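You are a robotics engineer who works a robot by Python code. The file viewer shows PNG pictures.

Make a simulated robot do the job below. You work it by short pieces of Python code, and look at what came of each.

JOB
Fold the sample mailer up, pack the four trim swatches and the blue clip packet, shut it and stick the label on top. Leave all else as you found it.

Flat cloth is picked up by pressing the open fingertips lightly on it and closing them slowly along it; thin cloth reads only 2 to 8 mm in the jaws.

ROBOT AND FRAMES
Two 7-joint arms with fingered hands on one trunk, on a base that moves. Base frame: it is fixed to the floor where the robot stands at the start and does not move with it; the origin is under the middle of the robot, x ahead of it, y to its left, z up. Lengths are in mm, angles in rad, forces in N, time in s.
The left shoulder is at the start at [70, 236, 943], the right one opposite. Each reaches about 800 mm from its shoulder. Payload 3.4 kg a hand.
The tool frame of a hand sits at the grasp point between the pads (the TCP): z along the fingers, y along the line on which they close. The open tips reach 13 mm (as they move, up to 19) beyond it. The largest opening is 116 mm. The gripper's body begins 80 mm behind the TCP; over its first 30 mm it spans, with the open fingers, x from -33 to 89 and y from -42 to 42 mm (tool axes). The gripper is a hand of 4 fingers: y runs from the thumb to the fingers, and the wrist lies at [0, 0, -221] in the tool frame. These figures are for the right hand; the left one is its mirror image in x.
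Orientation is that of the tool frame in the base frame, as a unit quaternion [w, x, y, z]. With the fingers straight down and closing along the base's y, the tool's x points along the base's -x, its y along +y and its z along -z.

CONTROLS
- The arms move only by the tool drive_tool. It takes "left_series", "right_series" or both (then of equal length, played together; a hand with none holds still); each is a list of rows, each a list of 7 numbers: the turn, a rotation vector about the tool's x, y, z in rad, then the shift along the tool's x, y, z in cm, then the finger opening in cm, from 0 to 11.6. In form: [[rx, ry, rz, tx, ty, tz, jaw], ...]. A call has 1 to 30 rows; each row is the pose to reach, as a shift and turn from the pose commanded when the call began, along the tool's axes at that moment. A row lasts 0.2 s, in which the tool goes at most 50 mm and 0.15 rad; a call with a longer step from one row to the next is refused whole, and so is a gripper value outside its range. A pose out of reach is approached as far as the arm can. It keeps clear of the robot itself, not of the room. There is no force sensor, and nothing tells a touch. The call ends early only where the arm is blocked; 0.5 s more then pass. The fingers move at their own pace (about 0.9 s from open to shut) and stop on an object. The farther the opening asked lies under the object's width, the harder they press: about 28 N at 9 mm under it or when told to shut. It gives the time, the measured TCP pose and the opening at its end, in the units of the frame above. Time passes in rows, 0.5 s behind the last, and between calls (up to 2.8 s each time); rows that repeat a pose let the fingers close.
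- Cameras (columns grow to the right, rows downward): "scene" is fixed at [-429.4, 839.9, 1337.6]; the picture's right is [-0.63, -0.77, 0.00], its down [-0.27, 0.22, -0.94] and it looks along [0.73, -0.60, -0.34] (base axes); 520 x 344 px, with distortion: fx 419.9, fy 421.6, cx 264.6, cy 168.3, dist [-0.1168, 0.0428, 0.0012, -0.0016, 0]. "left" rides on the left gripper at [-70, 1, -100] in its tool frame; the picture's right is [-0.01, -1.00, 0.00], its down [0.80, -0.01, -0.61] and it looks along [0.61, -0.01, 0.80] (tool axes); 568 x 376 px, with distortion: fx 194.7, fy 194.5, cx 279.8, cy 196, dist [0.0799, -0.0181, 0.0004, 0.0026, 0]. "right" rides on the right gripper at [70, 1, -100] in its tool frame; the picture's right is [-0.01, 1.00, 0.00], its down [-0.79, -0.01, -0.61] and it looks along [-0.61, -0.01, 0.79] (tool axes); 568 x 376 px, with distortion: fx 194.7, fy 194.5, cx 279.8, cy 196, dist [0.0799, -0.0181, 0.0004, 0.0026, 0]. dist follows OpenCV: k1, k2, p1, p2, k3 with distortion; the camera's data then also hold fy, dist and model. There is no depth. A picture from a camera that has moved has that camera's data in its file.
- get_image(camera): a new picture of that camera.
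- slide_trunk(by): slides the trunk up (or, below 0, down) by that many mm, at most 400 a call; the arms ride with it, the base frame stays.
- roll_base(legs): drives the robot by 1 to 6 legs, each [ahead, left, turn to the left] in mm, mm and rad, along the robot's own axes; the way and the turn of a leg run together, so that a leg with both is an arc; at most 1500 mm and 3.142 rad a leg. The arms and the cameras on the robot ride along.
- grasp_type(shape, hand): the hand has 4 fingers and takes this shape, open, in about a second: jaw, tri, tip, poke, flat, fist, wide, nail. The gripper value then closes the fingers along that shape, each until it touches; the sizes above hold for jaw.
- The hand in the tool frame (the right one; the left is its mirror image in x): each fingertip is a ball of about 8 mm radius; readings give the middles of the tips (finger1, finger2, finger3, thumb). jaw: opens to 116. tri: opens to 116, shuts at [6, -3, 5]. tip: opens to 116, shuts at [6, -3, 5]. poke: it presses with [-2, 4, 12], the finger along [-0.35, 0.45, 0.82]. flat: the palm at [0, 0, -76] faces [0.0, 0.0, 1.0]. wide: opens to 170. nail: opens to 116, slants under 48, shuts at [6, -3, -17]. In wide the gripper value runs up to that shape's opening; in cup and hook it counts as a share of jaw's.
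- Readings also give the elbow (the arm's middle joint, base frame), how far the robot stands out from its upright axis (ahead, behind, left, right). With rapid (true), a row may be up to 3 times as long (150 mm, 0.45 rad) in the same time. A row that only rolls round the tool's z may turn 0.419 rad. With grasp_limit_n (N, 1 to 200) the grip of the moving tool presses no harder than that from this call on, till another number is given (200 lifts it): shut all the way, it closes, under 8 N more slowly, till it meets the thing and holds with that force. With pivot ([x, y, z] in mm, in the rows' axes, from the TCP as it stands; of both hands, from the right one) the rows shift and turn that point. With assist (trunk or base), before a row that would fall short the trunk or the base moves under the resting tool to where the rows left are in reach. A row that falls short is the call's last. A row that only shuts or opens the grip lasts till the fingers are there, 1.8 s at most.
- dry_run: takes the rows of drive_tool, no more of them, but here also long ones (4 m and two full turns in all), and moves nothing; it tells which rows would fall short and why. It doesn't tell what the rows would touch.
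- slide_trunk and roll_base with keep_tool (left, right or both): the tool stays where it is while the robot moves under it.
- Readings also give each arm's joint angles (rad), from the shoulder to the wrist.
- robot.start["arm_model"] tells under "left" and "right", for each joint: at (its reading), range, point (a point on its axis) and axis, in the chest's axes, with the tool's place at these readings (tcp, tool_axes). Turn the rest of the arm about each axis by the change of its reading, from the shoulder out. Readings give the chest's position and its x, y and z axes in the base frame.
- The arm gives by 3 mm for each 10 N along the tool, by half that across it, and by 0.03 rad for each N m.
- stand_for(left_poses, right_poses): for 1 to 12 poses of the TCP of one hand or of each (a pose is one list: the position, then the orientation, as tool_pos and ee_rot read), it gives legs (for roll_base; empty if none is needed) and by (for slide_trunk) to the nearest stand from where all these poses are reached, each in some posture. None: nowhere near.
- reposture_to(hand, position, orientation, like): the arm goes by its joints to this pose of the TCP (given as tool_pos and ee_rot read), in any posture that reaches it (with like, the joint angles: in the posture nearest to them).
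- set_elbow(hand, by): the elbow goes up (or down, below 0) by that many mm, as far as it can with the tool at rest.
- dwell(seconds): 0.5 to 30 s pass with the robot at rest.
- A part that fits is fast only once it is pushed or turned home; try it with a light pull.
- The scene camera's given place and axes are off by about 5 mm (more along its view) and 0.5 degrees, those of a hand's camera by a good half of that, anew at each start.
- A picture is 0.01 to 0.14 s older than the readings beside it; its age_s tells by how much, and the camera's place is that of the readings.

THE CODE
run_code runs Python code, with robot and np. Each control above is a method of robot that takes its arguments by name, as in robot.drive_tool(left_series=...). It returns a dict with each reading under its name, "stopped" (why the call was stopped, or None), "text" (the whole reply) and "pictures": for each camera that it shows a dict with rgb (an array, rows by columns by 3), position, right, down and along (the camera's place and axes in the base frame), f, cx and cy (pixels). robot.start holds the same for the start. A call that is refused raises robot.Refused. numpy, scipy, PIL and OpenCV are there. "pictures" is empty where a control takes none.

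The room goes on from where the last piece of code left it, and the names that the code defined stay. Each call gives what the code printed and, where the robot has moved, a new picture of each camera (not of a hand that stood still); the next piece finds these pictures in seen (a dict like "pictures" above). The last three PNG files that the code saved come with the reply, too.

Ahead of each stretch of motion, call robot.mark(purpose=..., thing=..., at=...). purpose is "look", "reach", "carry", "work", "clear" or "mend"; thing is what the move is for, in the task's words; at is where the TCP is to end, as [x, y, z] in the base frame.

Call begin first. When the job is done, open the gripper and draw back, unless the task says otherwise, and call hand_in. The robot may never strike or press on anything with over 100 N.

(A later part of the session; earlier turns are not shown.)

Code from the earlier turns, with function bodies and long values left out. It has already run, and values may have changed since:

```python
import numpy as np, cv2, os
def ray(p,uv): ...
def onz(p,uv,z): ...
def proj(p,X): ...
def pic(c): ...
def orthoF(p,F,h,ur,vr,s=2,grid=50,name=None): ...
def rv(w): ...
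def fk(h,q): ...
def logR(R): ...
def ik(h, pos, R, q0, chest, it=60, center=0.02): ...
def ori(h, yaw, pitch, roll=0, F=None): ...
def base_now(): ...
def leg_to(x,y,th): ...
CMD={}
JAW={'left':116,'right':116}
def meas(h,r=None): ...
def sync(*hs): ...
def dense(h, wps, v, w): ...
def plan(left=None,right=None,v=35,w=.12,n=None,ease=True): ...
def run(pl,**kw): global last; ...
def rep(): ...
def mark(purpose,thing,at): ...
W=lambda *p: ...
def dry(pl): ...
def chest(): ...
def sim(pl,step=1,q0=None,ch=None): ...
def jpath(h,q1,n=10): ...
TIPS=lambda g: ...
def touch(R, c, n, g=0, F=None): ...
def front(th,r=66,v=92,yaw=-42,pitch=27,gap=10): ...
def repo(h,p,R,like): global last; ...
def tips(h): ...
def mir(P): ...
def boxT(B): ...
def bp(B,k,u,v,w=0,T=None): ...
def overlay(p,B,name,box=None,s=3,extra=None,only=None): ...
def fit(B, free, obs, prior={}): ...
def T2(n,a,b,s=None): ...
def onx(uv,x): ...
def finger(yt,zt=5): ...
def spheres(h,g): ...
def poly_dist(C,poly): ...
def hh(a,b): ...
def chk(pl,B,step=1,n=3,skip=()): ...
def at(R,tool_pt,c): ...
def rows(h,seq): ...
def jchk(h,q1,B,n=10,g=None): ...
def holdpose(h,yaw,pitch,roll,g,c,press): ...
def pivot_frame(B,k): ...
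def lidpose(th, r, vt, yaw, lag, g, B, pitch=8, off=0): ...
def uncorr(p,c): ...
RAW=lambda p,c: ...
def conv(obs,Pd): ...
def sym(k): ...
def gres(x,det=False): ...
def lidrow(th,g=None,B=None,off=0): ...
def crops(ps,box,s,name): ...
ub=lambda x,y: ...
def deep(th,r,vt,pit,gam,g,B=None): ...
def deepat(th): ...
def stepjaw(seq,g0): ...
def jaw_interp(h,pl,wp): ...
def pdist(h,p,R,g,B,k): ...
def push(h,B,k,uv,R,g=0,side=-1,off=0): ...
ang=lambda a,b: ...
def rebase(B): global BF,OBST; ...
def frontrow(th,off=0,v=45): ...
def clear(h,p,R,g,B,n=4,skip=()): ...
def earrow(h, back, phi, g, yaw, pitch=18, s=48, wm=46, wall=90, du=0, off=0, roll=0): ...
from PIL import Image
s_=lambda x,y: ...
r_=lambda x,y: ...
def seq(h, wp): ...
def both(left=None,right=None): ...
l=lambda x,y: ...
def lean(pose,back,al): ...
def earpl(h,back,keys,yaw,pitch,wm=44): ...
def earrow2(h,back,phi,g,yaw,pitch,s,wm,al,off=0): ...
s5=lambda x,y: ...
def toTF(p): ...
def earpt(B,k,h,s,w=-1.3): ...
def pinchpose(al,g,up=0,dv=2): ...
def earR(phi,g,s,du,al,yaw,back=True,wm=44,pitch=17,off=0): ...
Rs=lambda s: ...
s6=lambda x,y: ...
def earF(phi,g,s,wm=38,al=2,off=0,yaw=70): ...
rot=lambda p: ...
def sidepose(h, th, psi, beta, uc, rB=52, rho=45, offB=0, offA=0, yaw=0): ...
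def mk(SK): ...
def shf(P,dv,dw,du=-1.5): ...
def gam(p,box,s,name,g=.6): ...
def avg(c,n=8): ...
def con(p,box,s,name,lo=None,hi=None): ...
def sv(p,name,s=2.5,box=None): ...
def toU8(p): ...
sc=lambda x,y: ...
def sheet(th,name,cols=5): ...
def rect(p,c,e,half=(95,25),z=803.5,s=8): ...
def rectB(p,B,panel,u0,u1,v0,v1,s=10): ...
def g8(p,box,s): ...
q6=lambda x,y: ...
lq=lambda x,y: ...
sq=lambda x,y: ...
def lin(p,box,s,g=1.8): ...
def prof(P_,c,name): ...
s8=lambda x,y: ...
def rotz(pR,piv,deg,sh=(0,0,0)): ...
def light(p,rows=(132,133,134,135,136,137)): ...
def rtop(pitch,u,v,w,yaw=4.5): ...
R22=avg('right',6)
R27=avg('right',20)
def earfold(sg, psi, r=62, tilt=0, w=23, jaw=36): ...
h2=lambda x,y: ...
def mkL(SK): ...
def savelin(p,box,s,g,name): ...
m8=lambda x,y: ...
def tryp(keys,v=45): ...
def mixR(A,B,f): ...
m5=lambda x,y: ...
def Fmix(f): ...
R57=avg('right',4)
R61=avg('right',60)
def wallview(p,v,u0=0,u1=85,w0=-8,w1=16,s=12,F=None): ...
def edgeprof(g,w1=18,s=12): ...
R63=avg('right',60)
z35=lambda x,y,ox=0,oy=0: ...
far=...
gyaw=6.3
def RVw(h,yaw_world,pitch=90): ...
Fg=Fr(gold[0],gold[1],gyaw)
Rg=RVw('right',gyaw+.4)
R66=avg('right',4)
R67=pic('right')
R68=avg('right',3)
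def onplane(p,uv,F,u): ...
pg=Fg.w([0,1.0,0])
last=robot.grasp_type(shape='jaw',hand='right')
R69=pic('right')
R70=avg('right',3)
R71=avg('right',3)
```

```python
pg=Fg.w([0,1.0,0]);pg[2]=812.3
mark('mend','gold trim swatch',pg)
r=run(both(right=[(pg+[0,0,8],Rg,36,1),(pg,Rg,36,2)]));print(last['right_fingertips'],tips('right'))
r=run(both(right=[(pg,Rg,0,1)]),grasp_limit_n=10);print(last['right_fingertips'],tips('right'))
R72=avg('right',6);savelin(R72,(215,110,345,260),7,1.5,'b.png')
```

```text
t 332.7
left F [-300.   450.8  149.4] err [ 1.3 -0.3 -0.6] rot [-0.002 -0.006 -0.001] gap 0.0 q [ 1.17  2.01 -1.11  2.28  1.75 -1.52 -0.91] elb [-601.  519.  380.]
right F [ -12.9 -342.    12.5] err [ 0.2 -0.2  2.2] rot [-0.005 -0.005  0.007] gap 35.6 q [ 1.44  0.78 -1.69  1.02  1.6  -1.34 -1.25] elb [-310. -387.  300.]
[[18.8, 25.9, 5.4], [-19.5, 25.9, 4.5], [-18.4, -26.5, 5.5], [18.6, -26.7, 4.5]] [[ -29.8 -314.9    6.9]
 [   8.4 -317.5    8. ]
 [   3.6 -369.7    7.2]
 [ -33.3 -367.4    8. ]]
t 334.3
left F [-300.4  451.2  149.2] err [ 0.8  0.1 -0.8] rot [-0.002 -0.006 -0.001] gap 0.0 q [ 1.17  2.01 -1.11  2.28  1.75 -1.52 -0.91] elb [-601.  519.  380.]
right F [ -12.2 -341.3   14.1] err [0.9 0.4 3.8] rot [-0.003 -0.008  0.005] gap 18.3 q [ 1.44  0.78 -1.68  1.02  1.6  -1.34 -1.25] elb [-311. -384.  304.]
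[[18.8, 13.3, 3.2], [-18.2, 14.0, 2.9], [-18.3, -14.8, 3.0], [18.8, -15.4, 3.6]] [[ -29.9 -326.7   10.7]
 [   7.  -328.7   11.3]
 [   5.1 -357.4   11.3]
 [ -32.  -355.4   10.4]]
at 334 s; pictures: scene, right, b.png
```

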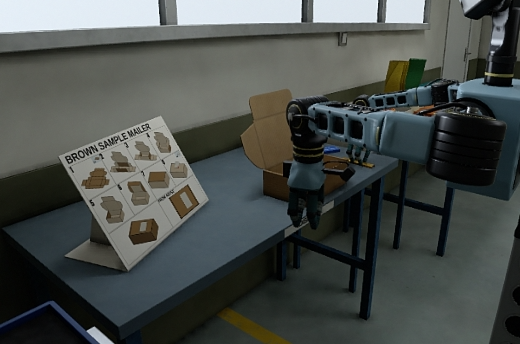

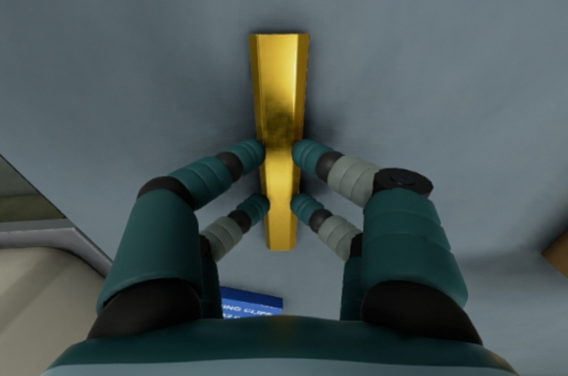

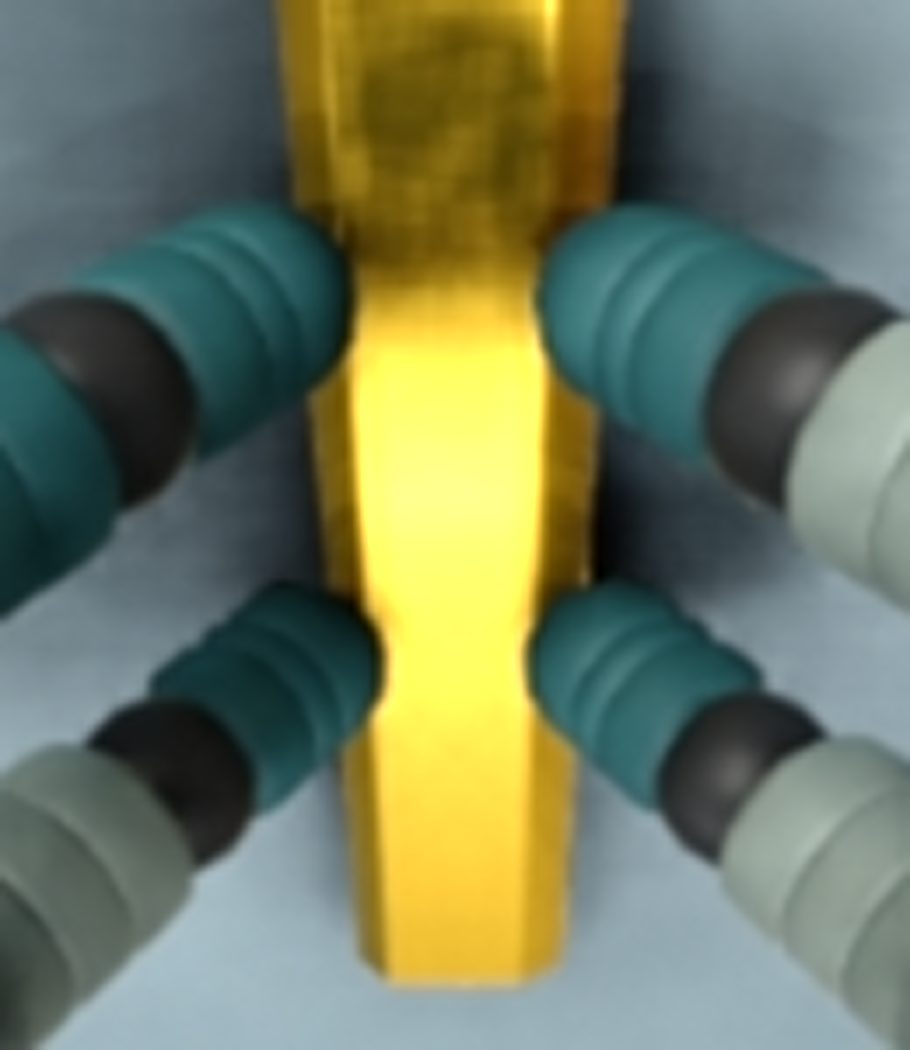

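```python
def ends(p):
    a=p['rgb'].astype(float);y=(a[...,0]-a[...,2])
    m=y>60;out=[]
    ys=np.where(m[:275,250:315].sum(1)>6)[0];y0,y1=ys.min(),ys.max()
    for yy,sg in((y0,1),(y1,-1)):
        xs=np.where(m[yy+3*sg,240:325])[0]+240;xc=int(round(xs.mean()))
        c=y[yy-5:yy+6,xc-3:xc+4].mean(1);lo,hi=(c[:2].mean(),c[-3:].mean()) if sg>0 else (c[-2:].mean(),c[:3].mean())
        f=(c-lo)/(hi-lo);k=np.where((f[:-1]-.5)*(f[1:]-.5)<=0)[0];k=k[0] if sg>0 else k[-1]
        out.append(np.array([xc,yy-5+k+(.5-f[k])/(f[k+1]-f[k])]))
    return out
for nm in ('R64','R66','R65','R69','R70','R71','R72'):
    p_=globals()[nm];e_=ends(p_)
    print(nm,round(p_['position'][2],1),[round(float(np.linalg.norm(onz(p_,e_[0],z)-onz(p_,e_[1],z))),1) for z in(804,807,810,813)],[Fg.l(onz(p_,x,808))[:2].round(1).tolist() for x in e_])
```

```text
R64 960.6 [146.5, 143.7, 140.9, 138.1] [[-71.6, 1.3], [71.2, 2.4]]
R66 935.6 [147.5, 144.2, 140.8, 137.4] [[-72.9, 0.9], [70.1, 2.5]]
R65 915.6 [151.2, 147.1, 143.0, 139.0] [[-71.3, 1.5], [74.4, 3.3]]
R69 907.5 [146.5, 142.3, 138.0, 133.8] [[-71.2, -0.4], [69.6, 2.0]]
R70 909.8 [150.8, 146.5, 142.2, 137.9] [[-71.9, -1.7], [73.1, 1.5]]
R71 918.1 [148.8, 144.9, 141.0, 137.1] [[-70.3, -2.7], [73.3, 0.8]]
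R72 912.3 [148.8, 144.6, 140.5, 136.4] [[-71.2, -0.5], [72.1, 0.9]]
at 334 s; pictures: none, as the robot has not moved
```

```python
mark('mend','gold trim swatch',pg+[0,0,30])
r=run(both(right=[(pg+[0,0,14],Rg,40,1)]),grasp_limit_n=200)
last=robot.grasp_type(shape='wide',hand='right');JAW['right']=170;print(last['right_fingertips'],last['right_finger_gap'])
def endpose(h,c,yaw,ztip,zt=-4,pitch=98):
    # far finger pair over the point c; ztip: world height of its ball middles
    R=RVw(h,yaw,pitch);x=-19 if h=='right' else 19
    return np.array([c[0],c[1],ztip])-R@np.array([x,0,zt]),R
cg=Fg.w([0.5,0.3,0]);pe_,Re_=endpose('right',cg,gyaw+.6-90,835)
pl=plan(right=[(pe_,Re_,160)],w=.143,ease=False)
if dry(pl): r=run(pl)
print(last['right_fingertips'],tips('right'))
R73=avg('right',4);sv(toU8(R73),'r.png',2)
```

```text
t 335.1
left F [-300.3  450.8  149.5] err [ 1.  -0.2 -0.5] rot [-0.002 -0.006 -0.001] gap 0.0 q [ 1.17  2.01 -1.11  2.28  1.75 -1.52 -0.91] elb [-601.  519.  380.]
right F [ -12.3 -342.    25.9] err [ 0.8 -0.2  1.6] rot [-0.003 -0.008  0.003] gap 34.6 q [ 1.46  0.79 -1.68  1.04  1.59 -1.37 -1.25] elb [-316. -388.  307.]
[[19.1, 92.2, -10.8], [-19.0, 91.6, -10.6], [-18.4, -92.4, -11.1], [19.0, -92.7, -12.2]] 168.6
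rows 11 every row is in reach
t 338.8
left F [-300.1  450.7  149.4] err [ 1.1 -0.4 -0.6] rot [-0.002 -0.006 -0.001] gap 0.0 q [ 1.17  2.01 -1.11  2.28  1.76 -1.53 -0.91] elb [-601.  514.  379.]
right F [ -11.6 -323.3   32.7] err [-0.4 -0.1  1. ] rot [-0.002 -0.009  0.004] gap 159.8 q [ 1.47  0.81 -1.66  1.03  1.72 -1.34  0.27] elb [-317. -393.  304.]
[[19.3, 88.5, -8.7], [-18.5, 88.8, -8.8], [-18.5, -87.2, -8.3], [19.6, -88.3, -8.8]] [[  77.9 -311.6   44.7]
 [  75.6 -349.    39.6]
 [-100.  -336.7   37.6]
 [ -98.5 -299.    43.4]]
at 339 s; pictures: scene, right, r.png
```

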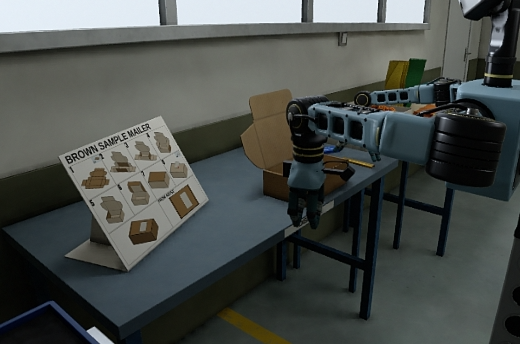

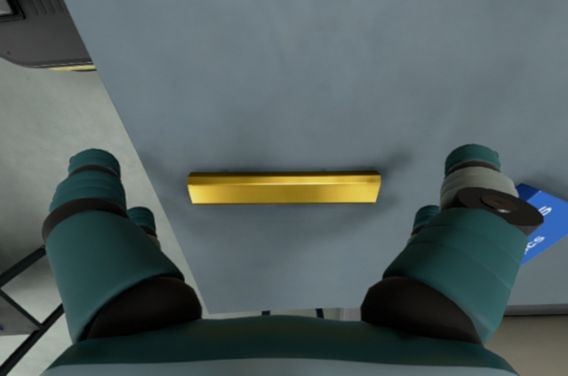

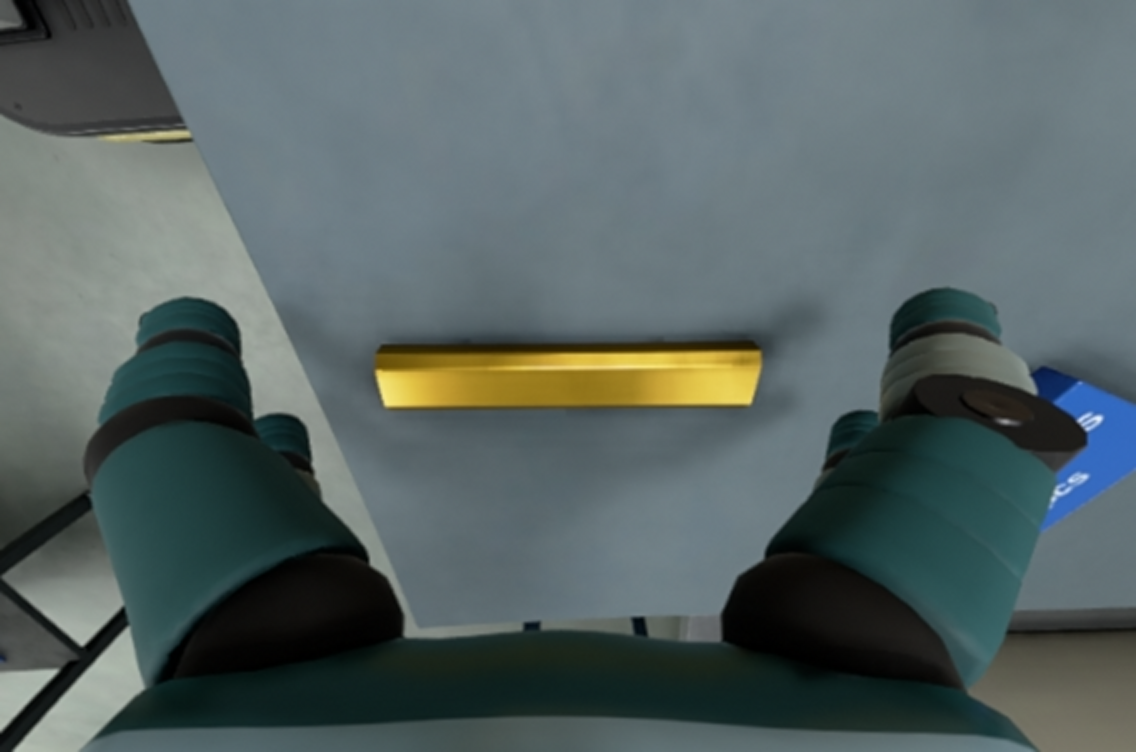

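```python
def barfit(p,px4,z=810.3):
    X=np.array([onz(p,x,z) for x in px4]);a=(X[0]+X[2])/2;b=(X[1]+X[3])/2;c=(a+b)/2;d=b-a
    yaw=np.degrees(np.arctan2(d[1],d[0]));print('centre',c.round(1),'yaw',round(yaw,1),'len',np.linalg.norm(d).round(1),'top width',np.linalg.norm(X[0]-X[2]).round(1));return c,yaw
cg,yg=barfit(R73,[h2(375,369),h2(762,364),h2(385,407),h2(752,406)])
pe_,Re_=endpose('right',cg,yg-90,806.5)
mark('reach','gold trim swatch',pe_)
r=run(both(right=[(pe_+[0,0,8],Re_,156,2),(pe_,Re_,156,2)]));print(last['right_fingertips'],tips('right'))
r=run(both(right=[(pe_,Re_,120,1)]),grasp_limit_n=12);print(last['right_fingertips'],tips('right'))
R74=avg('right',4);sv(toU8(R74),'r.png',2)
```

```text
centre [ 542.8 -425.1  810.3] yaw 6.8 len 140.5 top width 16.3
t 340.2
left F [-300.   450.8  149.4] err [ 1.3 -0.3 -0.6] rot [-0.002 -0.006 -0.001] gap 0.0 q [ 1.17  2.01 -1.11  2.28  1.76 -1.53 -0.91] elb [-601.  514.  379.]
right F [  -9.8 -321.1    3. ] err [ 1.  -0.4 -0.2] rot [-0.001 -0.005  0.001] gap 156.7 q [ 1.41  0.78 -1.66  0.99  1.72 -1.3   0.25] elb [-310. -384.  293.]
[[18.7, 86.5, -7.7], [-19.1, 87.1, -8.2], [-19.0, -86.6, -8.4], [18.9, -85.8, -8.1]] [[  77.7 -310.2   13.7]
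 [  75.5 -347.6    9. ]
 [ -97.7 -334.5    8.2]
 [ -94.1 -297.1   13.2]]
t 341.5
left F [-301.2  451.6  149.8] err [ 0.1  0.6 -0.2] rot [-0.002 -0.006 -0.001] gap 0.0 q [ 1.17  2.01 -1.11  2.28  1.76 -1.53 -0.91] elb [-601.  514.  379.]
right F [ -11.  -319.8    6.6] err [-0.1  0.9  3.4] rot [-0.005 -0.003  0.001] gap 120.7 q [ 1.41  0.78 -1.66  0.99  1.72 -1.3   0.25] elb [-310. -382.  293.]
[[18.8, 65.6, 3.7], [-19.2, 77.0, -2.3], [-19.5, -76.4, -1.8], [19.8, -67.9, 4.5]] [[  55.9 -305.6    5.7]
 [  64.4 -344.8    6.6]
 [ -88.6 -333.5    5.5]
 [ -77.2 -294.5    4.5]]
at 342 s; pictures: scene, right, r.png
```

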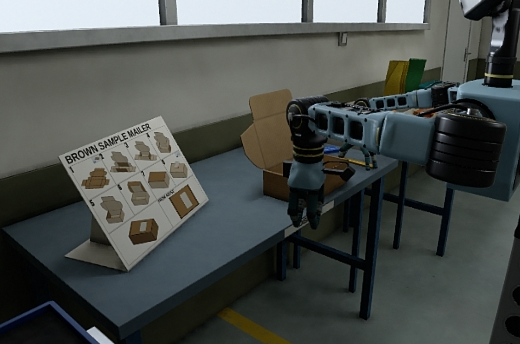

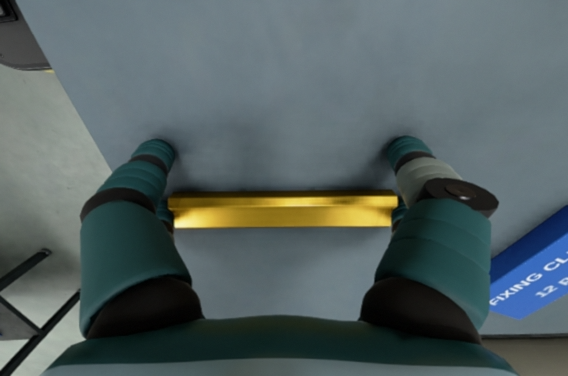

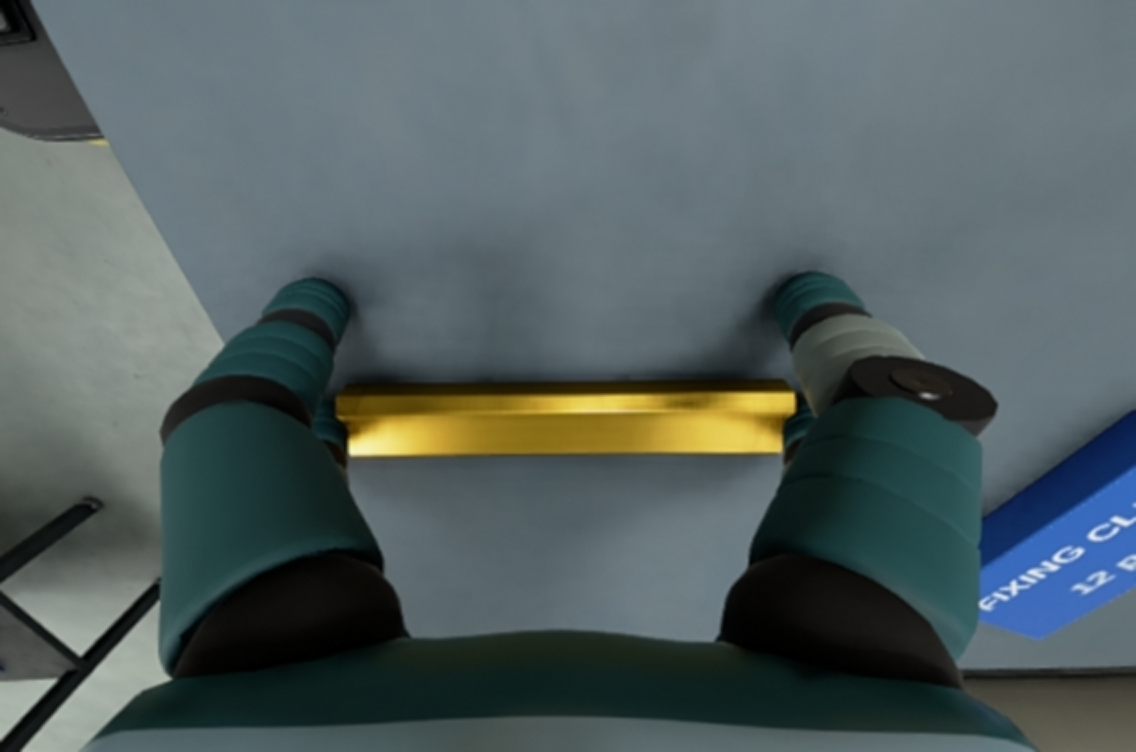

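```python
mark('carry','gold trim swatch',pe_+[0,0,30])
r=run(both(right=[(pe_+[0,0,12],Re_,120,2),(pe_+[0,0,30],Re_,120,1)]));print(last['right_fingertips'],tips('right'))
R75=avg('right',4);sv(toU8(R75),'r.png',2)
```

```text
t 342.7
left F [-299.7  451.1  150.7] err [1.5 0.1 0.7] rot [-0.002 -0.006 -0.001] gap 0.0 q [ 1.17  2.01 -1.11  2.28  1.76 -1.53 -0.91] elb [-601.  514.  379.]
right F [ -11.4 -321.4   35.1] err [-0.6 -0.7  1.9] rot [-0.003 -0.004  0.001] gap 116.9 q [ 1.46  0.8  -1.63  1.03  1.71 -1.36  0.28] elb [-316. -391.  304.]
[[19.1, 68.8, 3.9], [-19.0, 65.7, 5.5], [-19.8, -64.9, 4.8], [18.9, -68.3, 4.6]] [[  58.7 -307.2   34.1]
 [  52.8 -344.3   27.3]
 [ -77.5 -335.4   27.4]
 [ -78.1 -297.    32.9]]
at 343 s; pictures: scene, right, r.png
```

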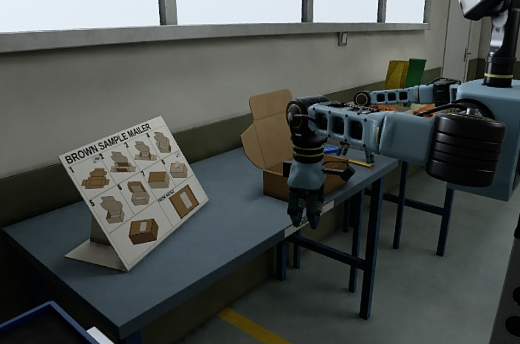

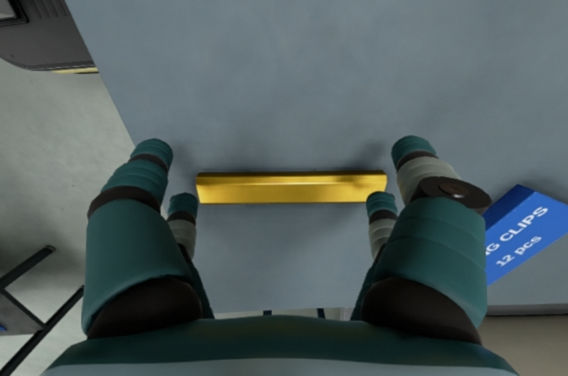

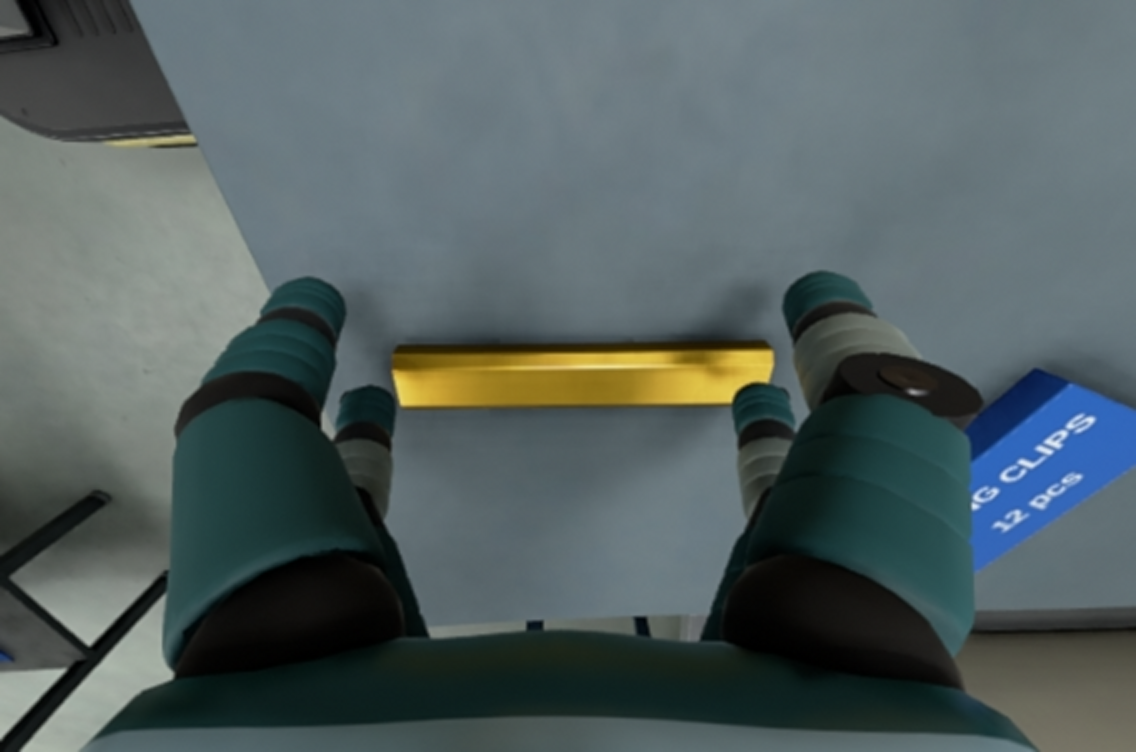

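```python
R75=avg('right',20)
def edges_y(p,x,y0,y1):
    a=p['rgb'].astype(float)[y0:y1,x-4:x+5].mean(1);return a.round(0).astype(int)
for nm in('R73','R74','R75'):
    p_=globals()[nm];y=(p_['rgb'][...,0]-p_['rgb'][...,2]).astype(float)
    rows_=np.where((y[150:240,200:370]>25).sum(1)>120)[0]+150;yb=rows_.max()-3
    c=y[yb];xs=np.where(c[150:420]>50)[0]+150;x0,x1=xs.min(),xs.max()
    e0=x0-(c[x0]-60)/(c[x0]-c[x0-1]);e1=x1+(c[x1]-60)/(c[x1]-c[x1+1])
    print(nm,p_['position'].round(1),rows_.min(),rows_.max(),[round(float(np.linalg.norm(onz(p_,[e0,yb],z)-onz(p_,[e1,yb],z))),1) for z in(804,807,810,813)],Fg.l(onz(p_,[e0,yb],810)).round(1),Fg.l(onz(p_,[e1,yb],810)).round(1))
savelin(R74,(145,170,205,245),12,2.0,'a.png');savelin(R74,(365,170,425,245),12,2.0,'b.png');savelin(R75,(160,160,230,225),12,2.0,'c.png')
```

```text
R73 [ 531.5 -353.7  939.3] 173 203 [147.4, 144.1, 140.9, 137.6] [-70.1  -3.1   8. ] [70.8 -3.2  8. ]
R74 [ 532.6 -350.2  913.7] 193 227 [149.7, 145.6, 141.5, 137.4] [-70.9  -2.4   8. ] [70.5 -3.1  8. ]
R75 [ 532.6 -351.5  942.3] 173 202 [137.1, 134.1, 131.1, 128.2] [-65.6  -2.3   8. ] [65.5 -2.7  8. ]
at 343 s; pictures: a.png, b.png, c.png
```

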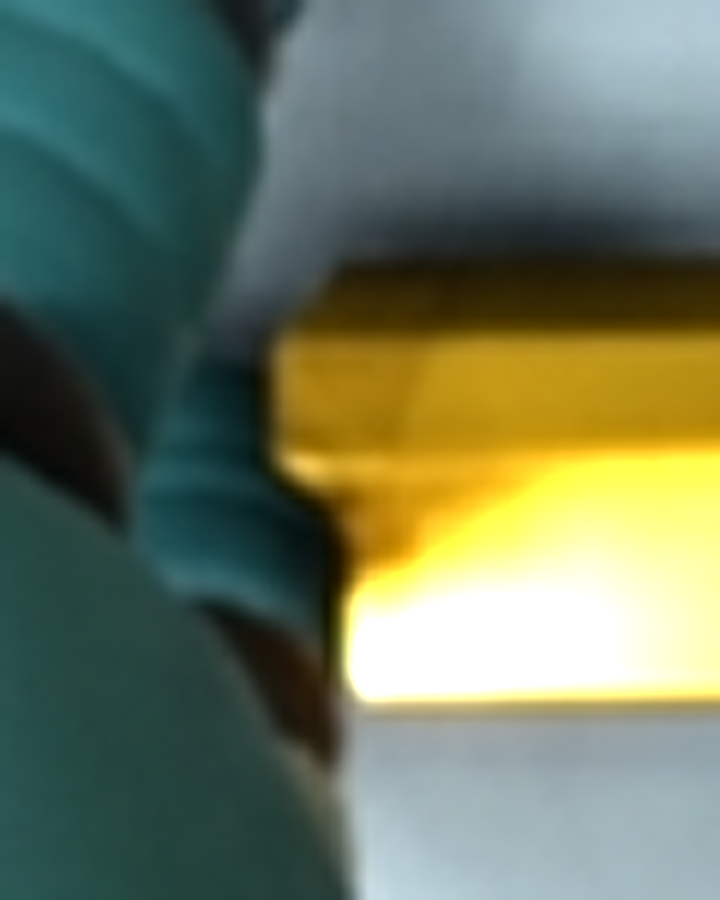

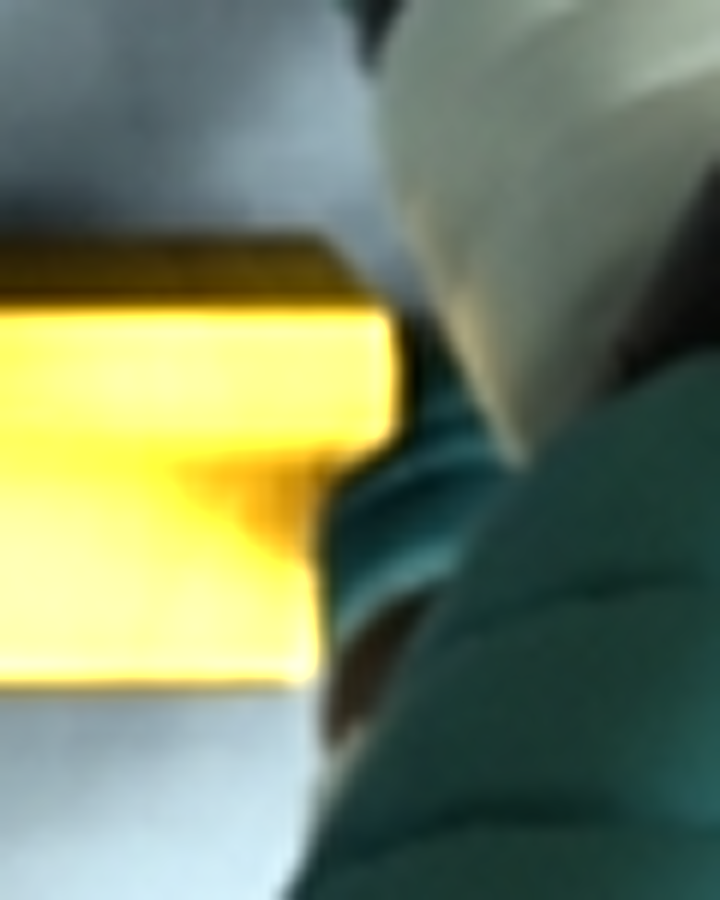

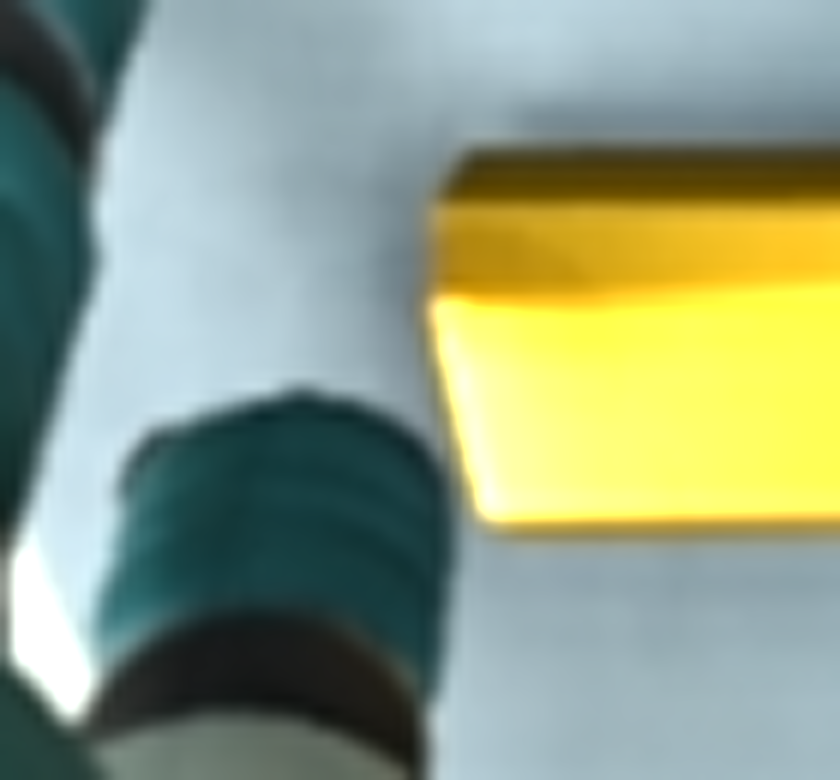

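```python
pe_,Re_=endpose('right',cg,yg-90,802.5,zt=-2.2,pitch=103)
mark('mend','gold trim swatch',pe_)
r=run(both(right=[(pe_+[0,0,16],Re_,152,2),(pe_,Re_,152,2)]),grasp_limit_n=200);print(last['right_fingertips'],tips('right'))
r=run(both(right=[(pe_,Re_,126,1)]));print(last['right_fingertips'],tips('right'))
R76=avg('right',6)
r=run(both(right=[(pe_+[0,0,7],Re_,126,2)]));print(last['right_fingertips'],tips('right'))
R77=avg('right',6)
Image.fromarray(np.concatenate([np.array(lin(p_,(140,170,430,250),4,1.6)) for p_ in (R76,R77)],0)).save('a.png')
```

```text
t 344.1
left F [-300.   451.2  150.7] err [1.2 0.1 0.7] rot [-0.002 -0.006 -0.001] gap 0.0 q [ 1.17  2.01 -1.11  2.28  1.75 -1.52 -0.91] elb [-601.  516.  381.]
right F [  -9.9 -321.8    3.9] err [ 0.9 -0.8  1.3] rot [ 0.001 -0.004  0.003] gap 150.6 q [ 1.38  0.78 -1.63  0.93  1.8  -1.29  0.17] elb [-312. -388.  289.]
[[19.0, 83.2, -6.6], [-19.7, 84.7, -7.2], [-18.3, -83.5, -5.8], [19.0, -84.0, -7.4]] [[  74.2 -310.9   14.9]
 [  73.  -348.8    6.8]
 [ -94.6 -334.8    5.1]
 [ -92.5 -298.8   15.1]]
t 346.0
left F [-301.4  452.1  149.7] err [-0.1  1.  -0.3] rot [-0.002 -0.006 -0.001] gap 0.0 q [ 1.17  2.   -1.11  2.28  1.75 -1.52 -0.91] elb [-599.  518.  383.]
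right F [  -9.9 -321.2    8.1] err [ 0.9 -0.2  5.5] rot [-0.005 -0.006 -0.   ] gap 124.3 q [ 1.39  0.78 -1.63  0.93  1.8  -1.3   0.17] elb [-312. -386.  290.]
[[18.9, 71.2, 2.9], [-18.4, 77.3, -0.9], [-18.9, -77.8, -2.1], [18.8, -71.3, 1.8]] [[  62.5 -307.6    9.9]
 [  65.8 -345.2    5.4]
 [ -88.9 -334.1    5.5]
 [ -79.6 -297.1   10.1]]
t 347.0
left F [-301.1  451.6  150.1] err [0.2 0.5 0.1] rot [-0.002 -0.006 -0.001] gap 0.0 q [ 1.17  2.01 -1.11  2.28  1.76 -1.52 -0.91] elb [-600.  521.  378.]
right F [ -11.3 -319.8    9.8] err [-0.4  1.2  0.2] rot [ 0.001 -0.004  0.001] gap 124.5 q [ 1.39  0.79 -1.62  0.95  1.8  -1.3   0.18] elb [-315. -387.  294.]
[[18.9, 71.2, 2.9], [-18.4, 77.3, -0.9], [-18.5, -76.0, -1.0], [18.8, -71.3, 1.8]] [[  61.1 -306.1   11.5]
 [  64.5 -343.6    6.8]
 [ -88.4 -332.3    6.3]
 [ -81.  -295.8   12. ]]
at 347 s; pictures: scene, right, a.png
```

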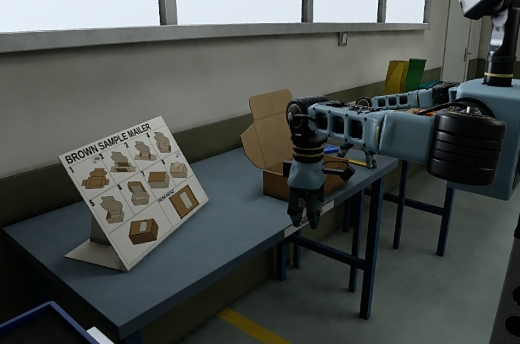

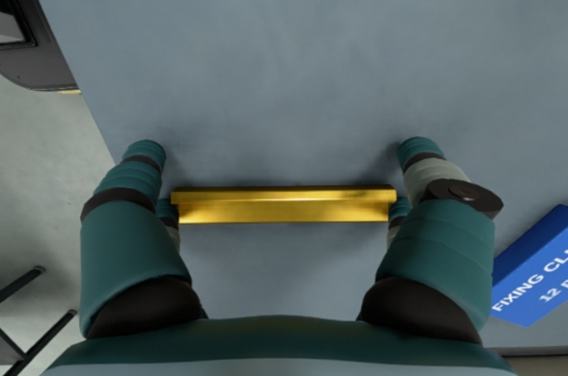

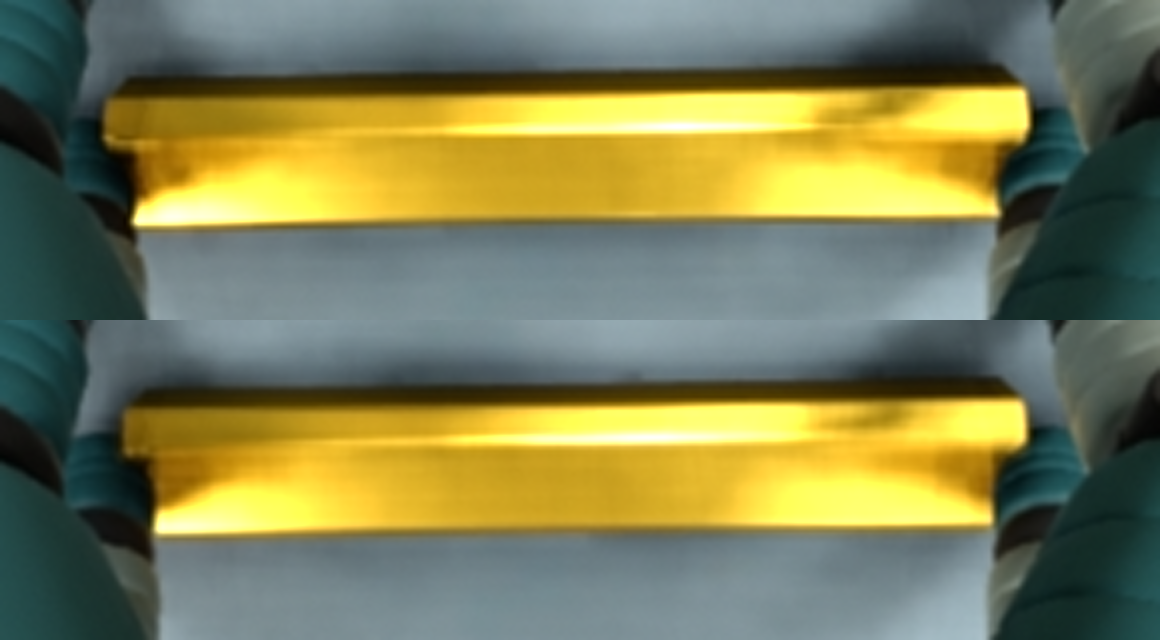

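```python
savelin(R66,(215,145,355,250),8,2.2,'a.png')
pT,RT=np.array([543.0,-426.7,839.5]),Rg
cam=R66['position'];print((cam-pT)@RT)
for t_ in [[18.8, 24.5, -16.8], [-19.4, 24.7, -16.4], [-18.7, -24.8, -17.4], [19.0, -25.3, -16.0]]:
    print(t_,((proj(R66,pT+RT@np.array(t_))[0]-[215,145]+.5)*8).round())
savelin(R61,(515,90,568,145),16,2.5,'b.png')
```

```text
[ 71.9840464   -0.25568596 -96.07374979]
[18.8, 24.5, -16.8] [946. 285.]
[-19.4, 24.7, -16.4] [869. 703.]
[-18.7, -24.8, -17.4] [215. 709.]
[19.0, -25.3, -16.0] [128. 282.]
at 347 s; pictures: a.png, b.png
```

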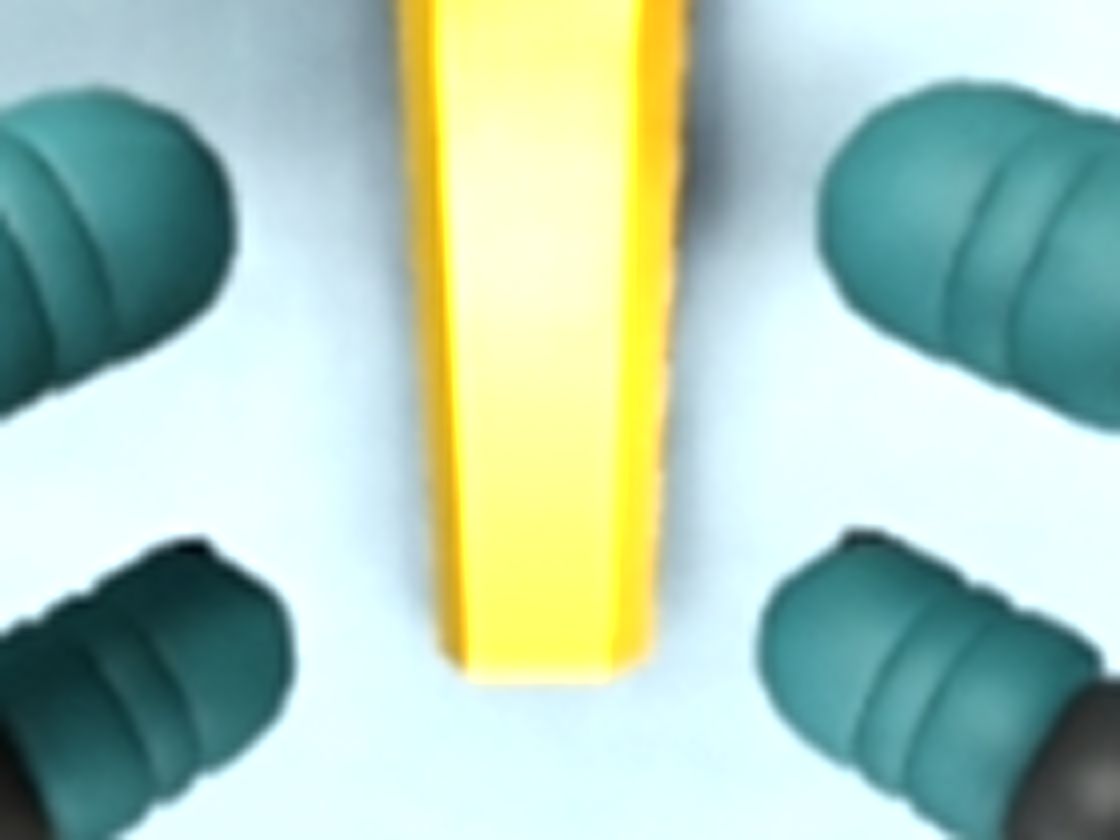

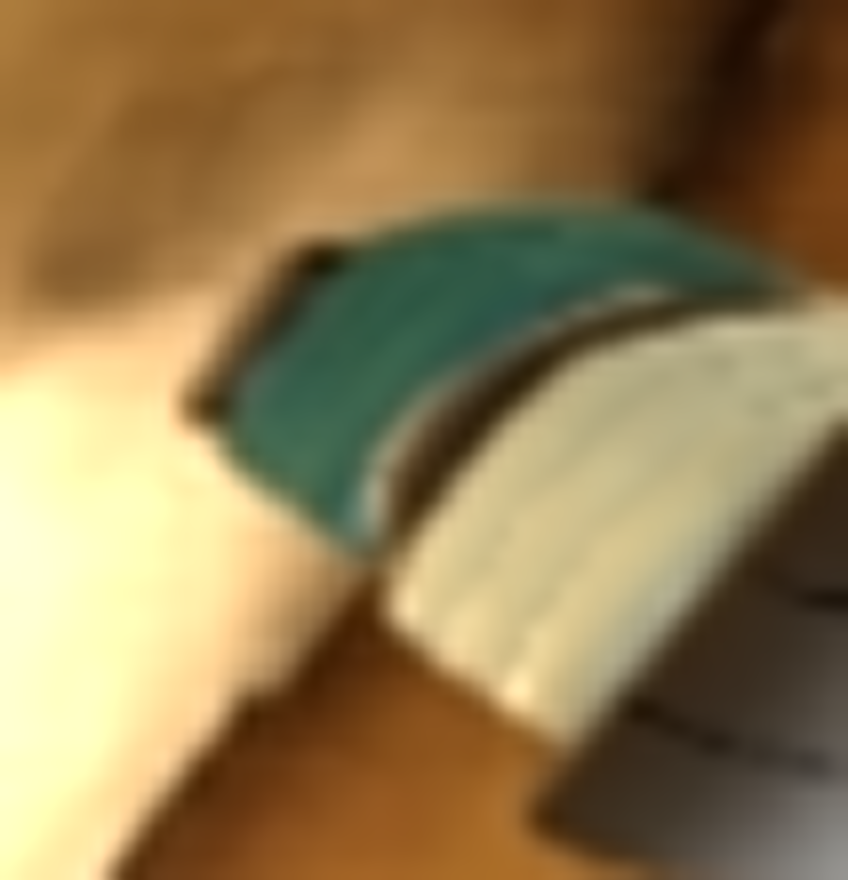

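```python
def barlen(p_):
    y=(p_['rgb'][...,0]-p_['rgb'][...,2]).astype(float)
    rows_=np.where((y[150:240,200:370]>25).sum(1)>120)[0]+150;out=[]
    for yb in (rows_.min()+8,):
        c=y[yb-1:yb+2].mean(0);xs=np.where(c[150:420]>50)[0]+150;x0,x1=xs.min(),xs.max()
        out+= [x0-(c[x0]-50)/(c[x0]-c[x0-1]),x1+(c[x1]-50)/(c[x1]-c[x1+1])]
    return rows_.min(),rows_.max(),np.round(out,1),round(out[1]-out[0],1)
print(barlen(R76),barlen(R77))
mark('mend','gold trim swatch',pe_+[0,0,15])
for dz in (9.5,12,15):
    r=robot.drive_tool(right_series=rows('right',[(pe_+[0,0,dz],Re_,126)]));last=r;CMD['right']=(pe_+[0,0,dz],Re_)
    p_=avg('right',4);print(dz,last['right_tool_pos'],last['right_fingertips'][1:3],tips('right')[1:3,2],barlen(p_))
R78=p_;sv(toU8(R78),'r.png',2)
```

```text
(np.int64(190), np.int64(225), array([166.3, 397.2]), np.float64(230.9)) (np.int64(188), np.int64(222), array([171. , 396.5]), np.float64(225.5))
9.5 [541.8, -406.8, 815.3] [[-19.6, 75.5, -0.2], [-18.8, -74.4, -0.1]] [9.5 8.8] (np.int64(187), np.int64(220), array([173.3, 394.5]), np.float64(221.2))
12 [539.7, -405.3, 826.4] [[-19.0, 54.4, 8.2], [-18.3, -53.8, 8.7]] [14.2 10.1] (np.int64(180), np.int64(210), array([208.5, 405.8]), np.float64(197.3))
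15 [541.8, -404.8, 821.8] [[-19.2, 71.8, 2.2], [-19.9, -71.7, 2.6]] [14.3 11.9] (np.int64(183), np.int64(216), array([230.3, 406.6]), np.float64(176.3))
at 351 s; pictures: scene, right, r.png
```

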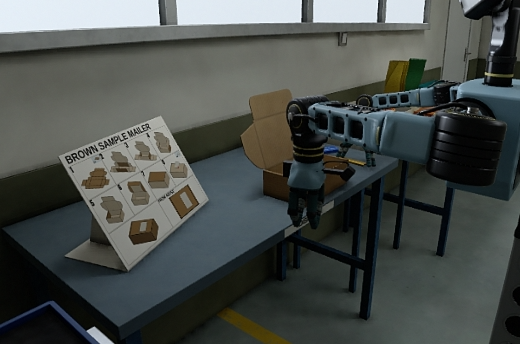

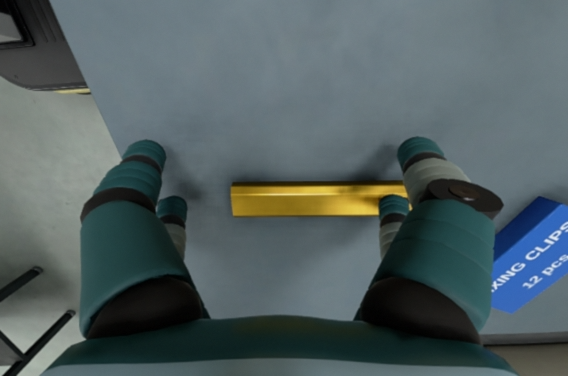

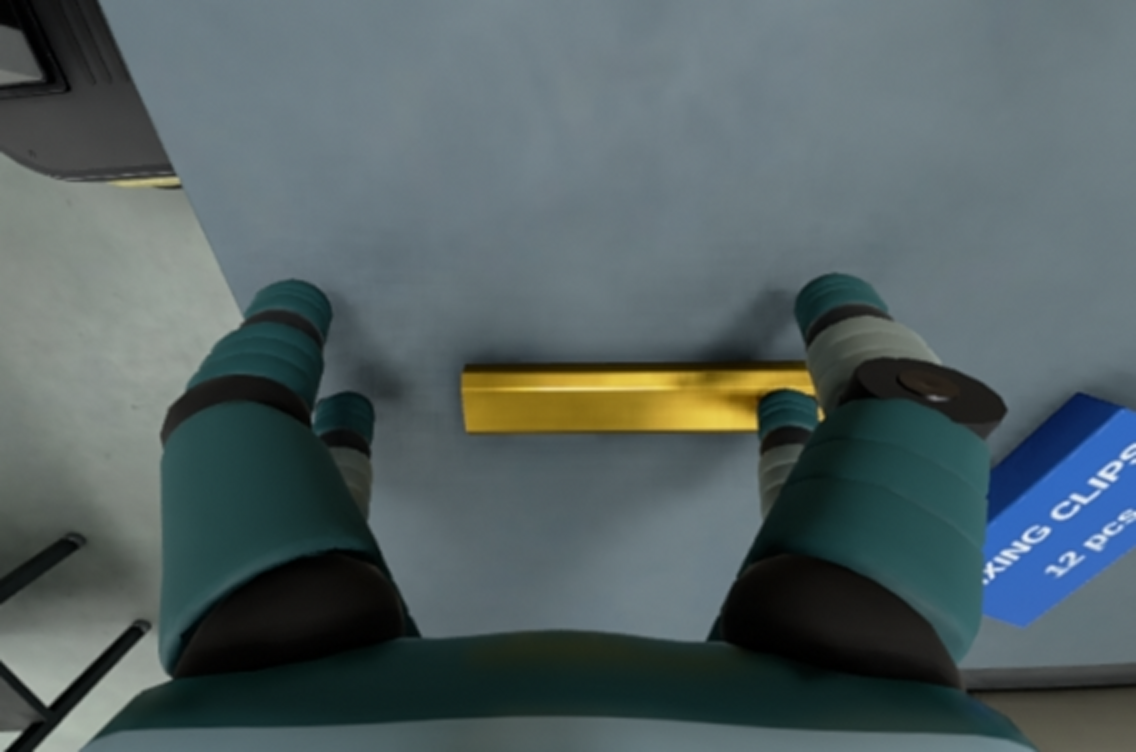

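```python
mark('mend','gold trim swatch',pe_+[0,0,50])
r=run(both(right=[(pe_+[0,0,50],Re_,126,1)]))
last=robot.grasp_type(shape='flat',hand='right');print(last['right_fingertips'],last['right_finger_gap'])
R79=avg('right',3)
r=run(both(right=[(pe_+[0,0,50],Re_,20,1)]),grasp_limit_n=10);print(last['right_fingertips'],last['right_finger_gap'])
R80=avg('right',3)
Image.fromarray(np.concatenate([toU8(p_)['rgb'] for p_ in (R79,R80)],0)).resize((1136,1504)).save('a.png')
```

```text
t 351.6
left F [-300.7  450.4  151.3] err [ 0.6 -0.7  1.3] rot [-0.002 -0.006 -0.001] gap 0.0 q [ 1.17  2.01 -1.11  2.28  1.76 -1.52 -0.91] elb [-600.  518.  381.]
right F [ -11.1 -320.1   53.9] err [-0.2  0.9  1.3] rot [-0.002 -0.004  0.003] gap 124.0 q [ 1.46  0.83 -1.6   1.01  1.78 -1.38  0.22] elb [-318. -397.  311.]
[[18.6, 30.2, 16.2], [-18.9, 16.3, 13.8], [-18.4, -17.2, 14.1], [18.8, 19.9, 3.6]] 0.0
t 357.7
left F [-300.6  450.4  151.1] err [ 0.7 -0.7  1.1] rot [-0.002 -0.006 -0.001] gap 0.0 q [ 1.17  2.01 -1.11  2.28  1.76 -1.52 -0.91] elb [-600.  518.  381.]
right F [ -11.2 -319.8   54.2] err [-0.3  1.2  1.6] rot [ 0.    -0.002  0.001] gap 0.0 q [ 1.46  0.83 -1.6   1.02  1.78 -1.38  0.22] elb [-318. -397.  311.]
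[[18.6, 28.9, 15.0], [-18.8, 11.2, 13.2], [-19.1, -10.4, 12.9], [19.4, 18.6, 3.0]] 0.0
at 358 s; pictures: scene, right, a.png
```

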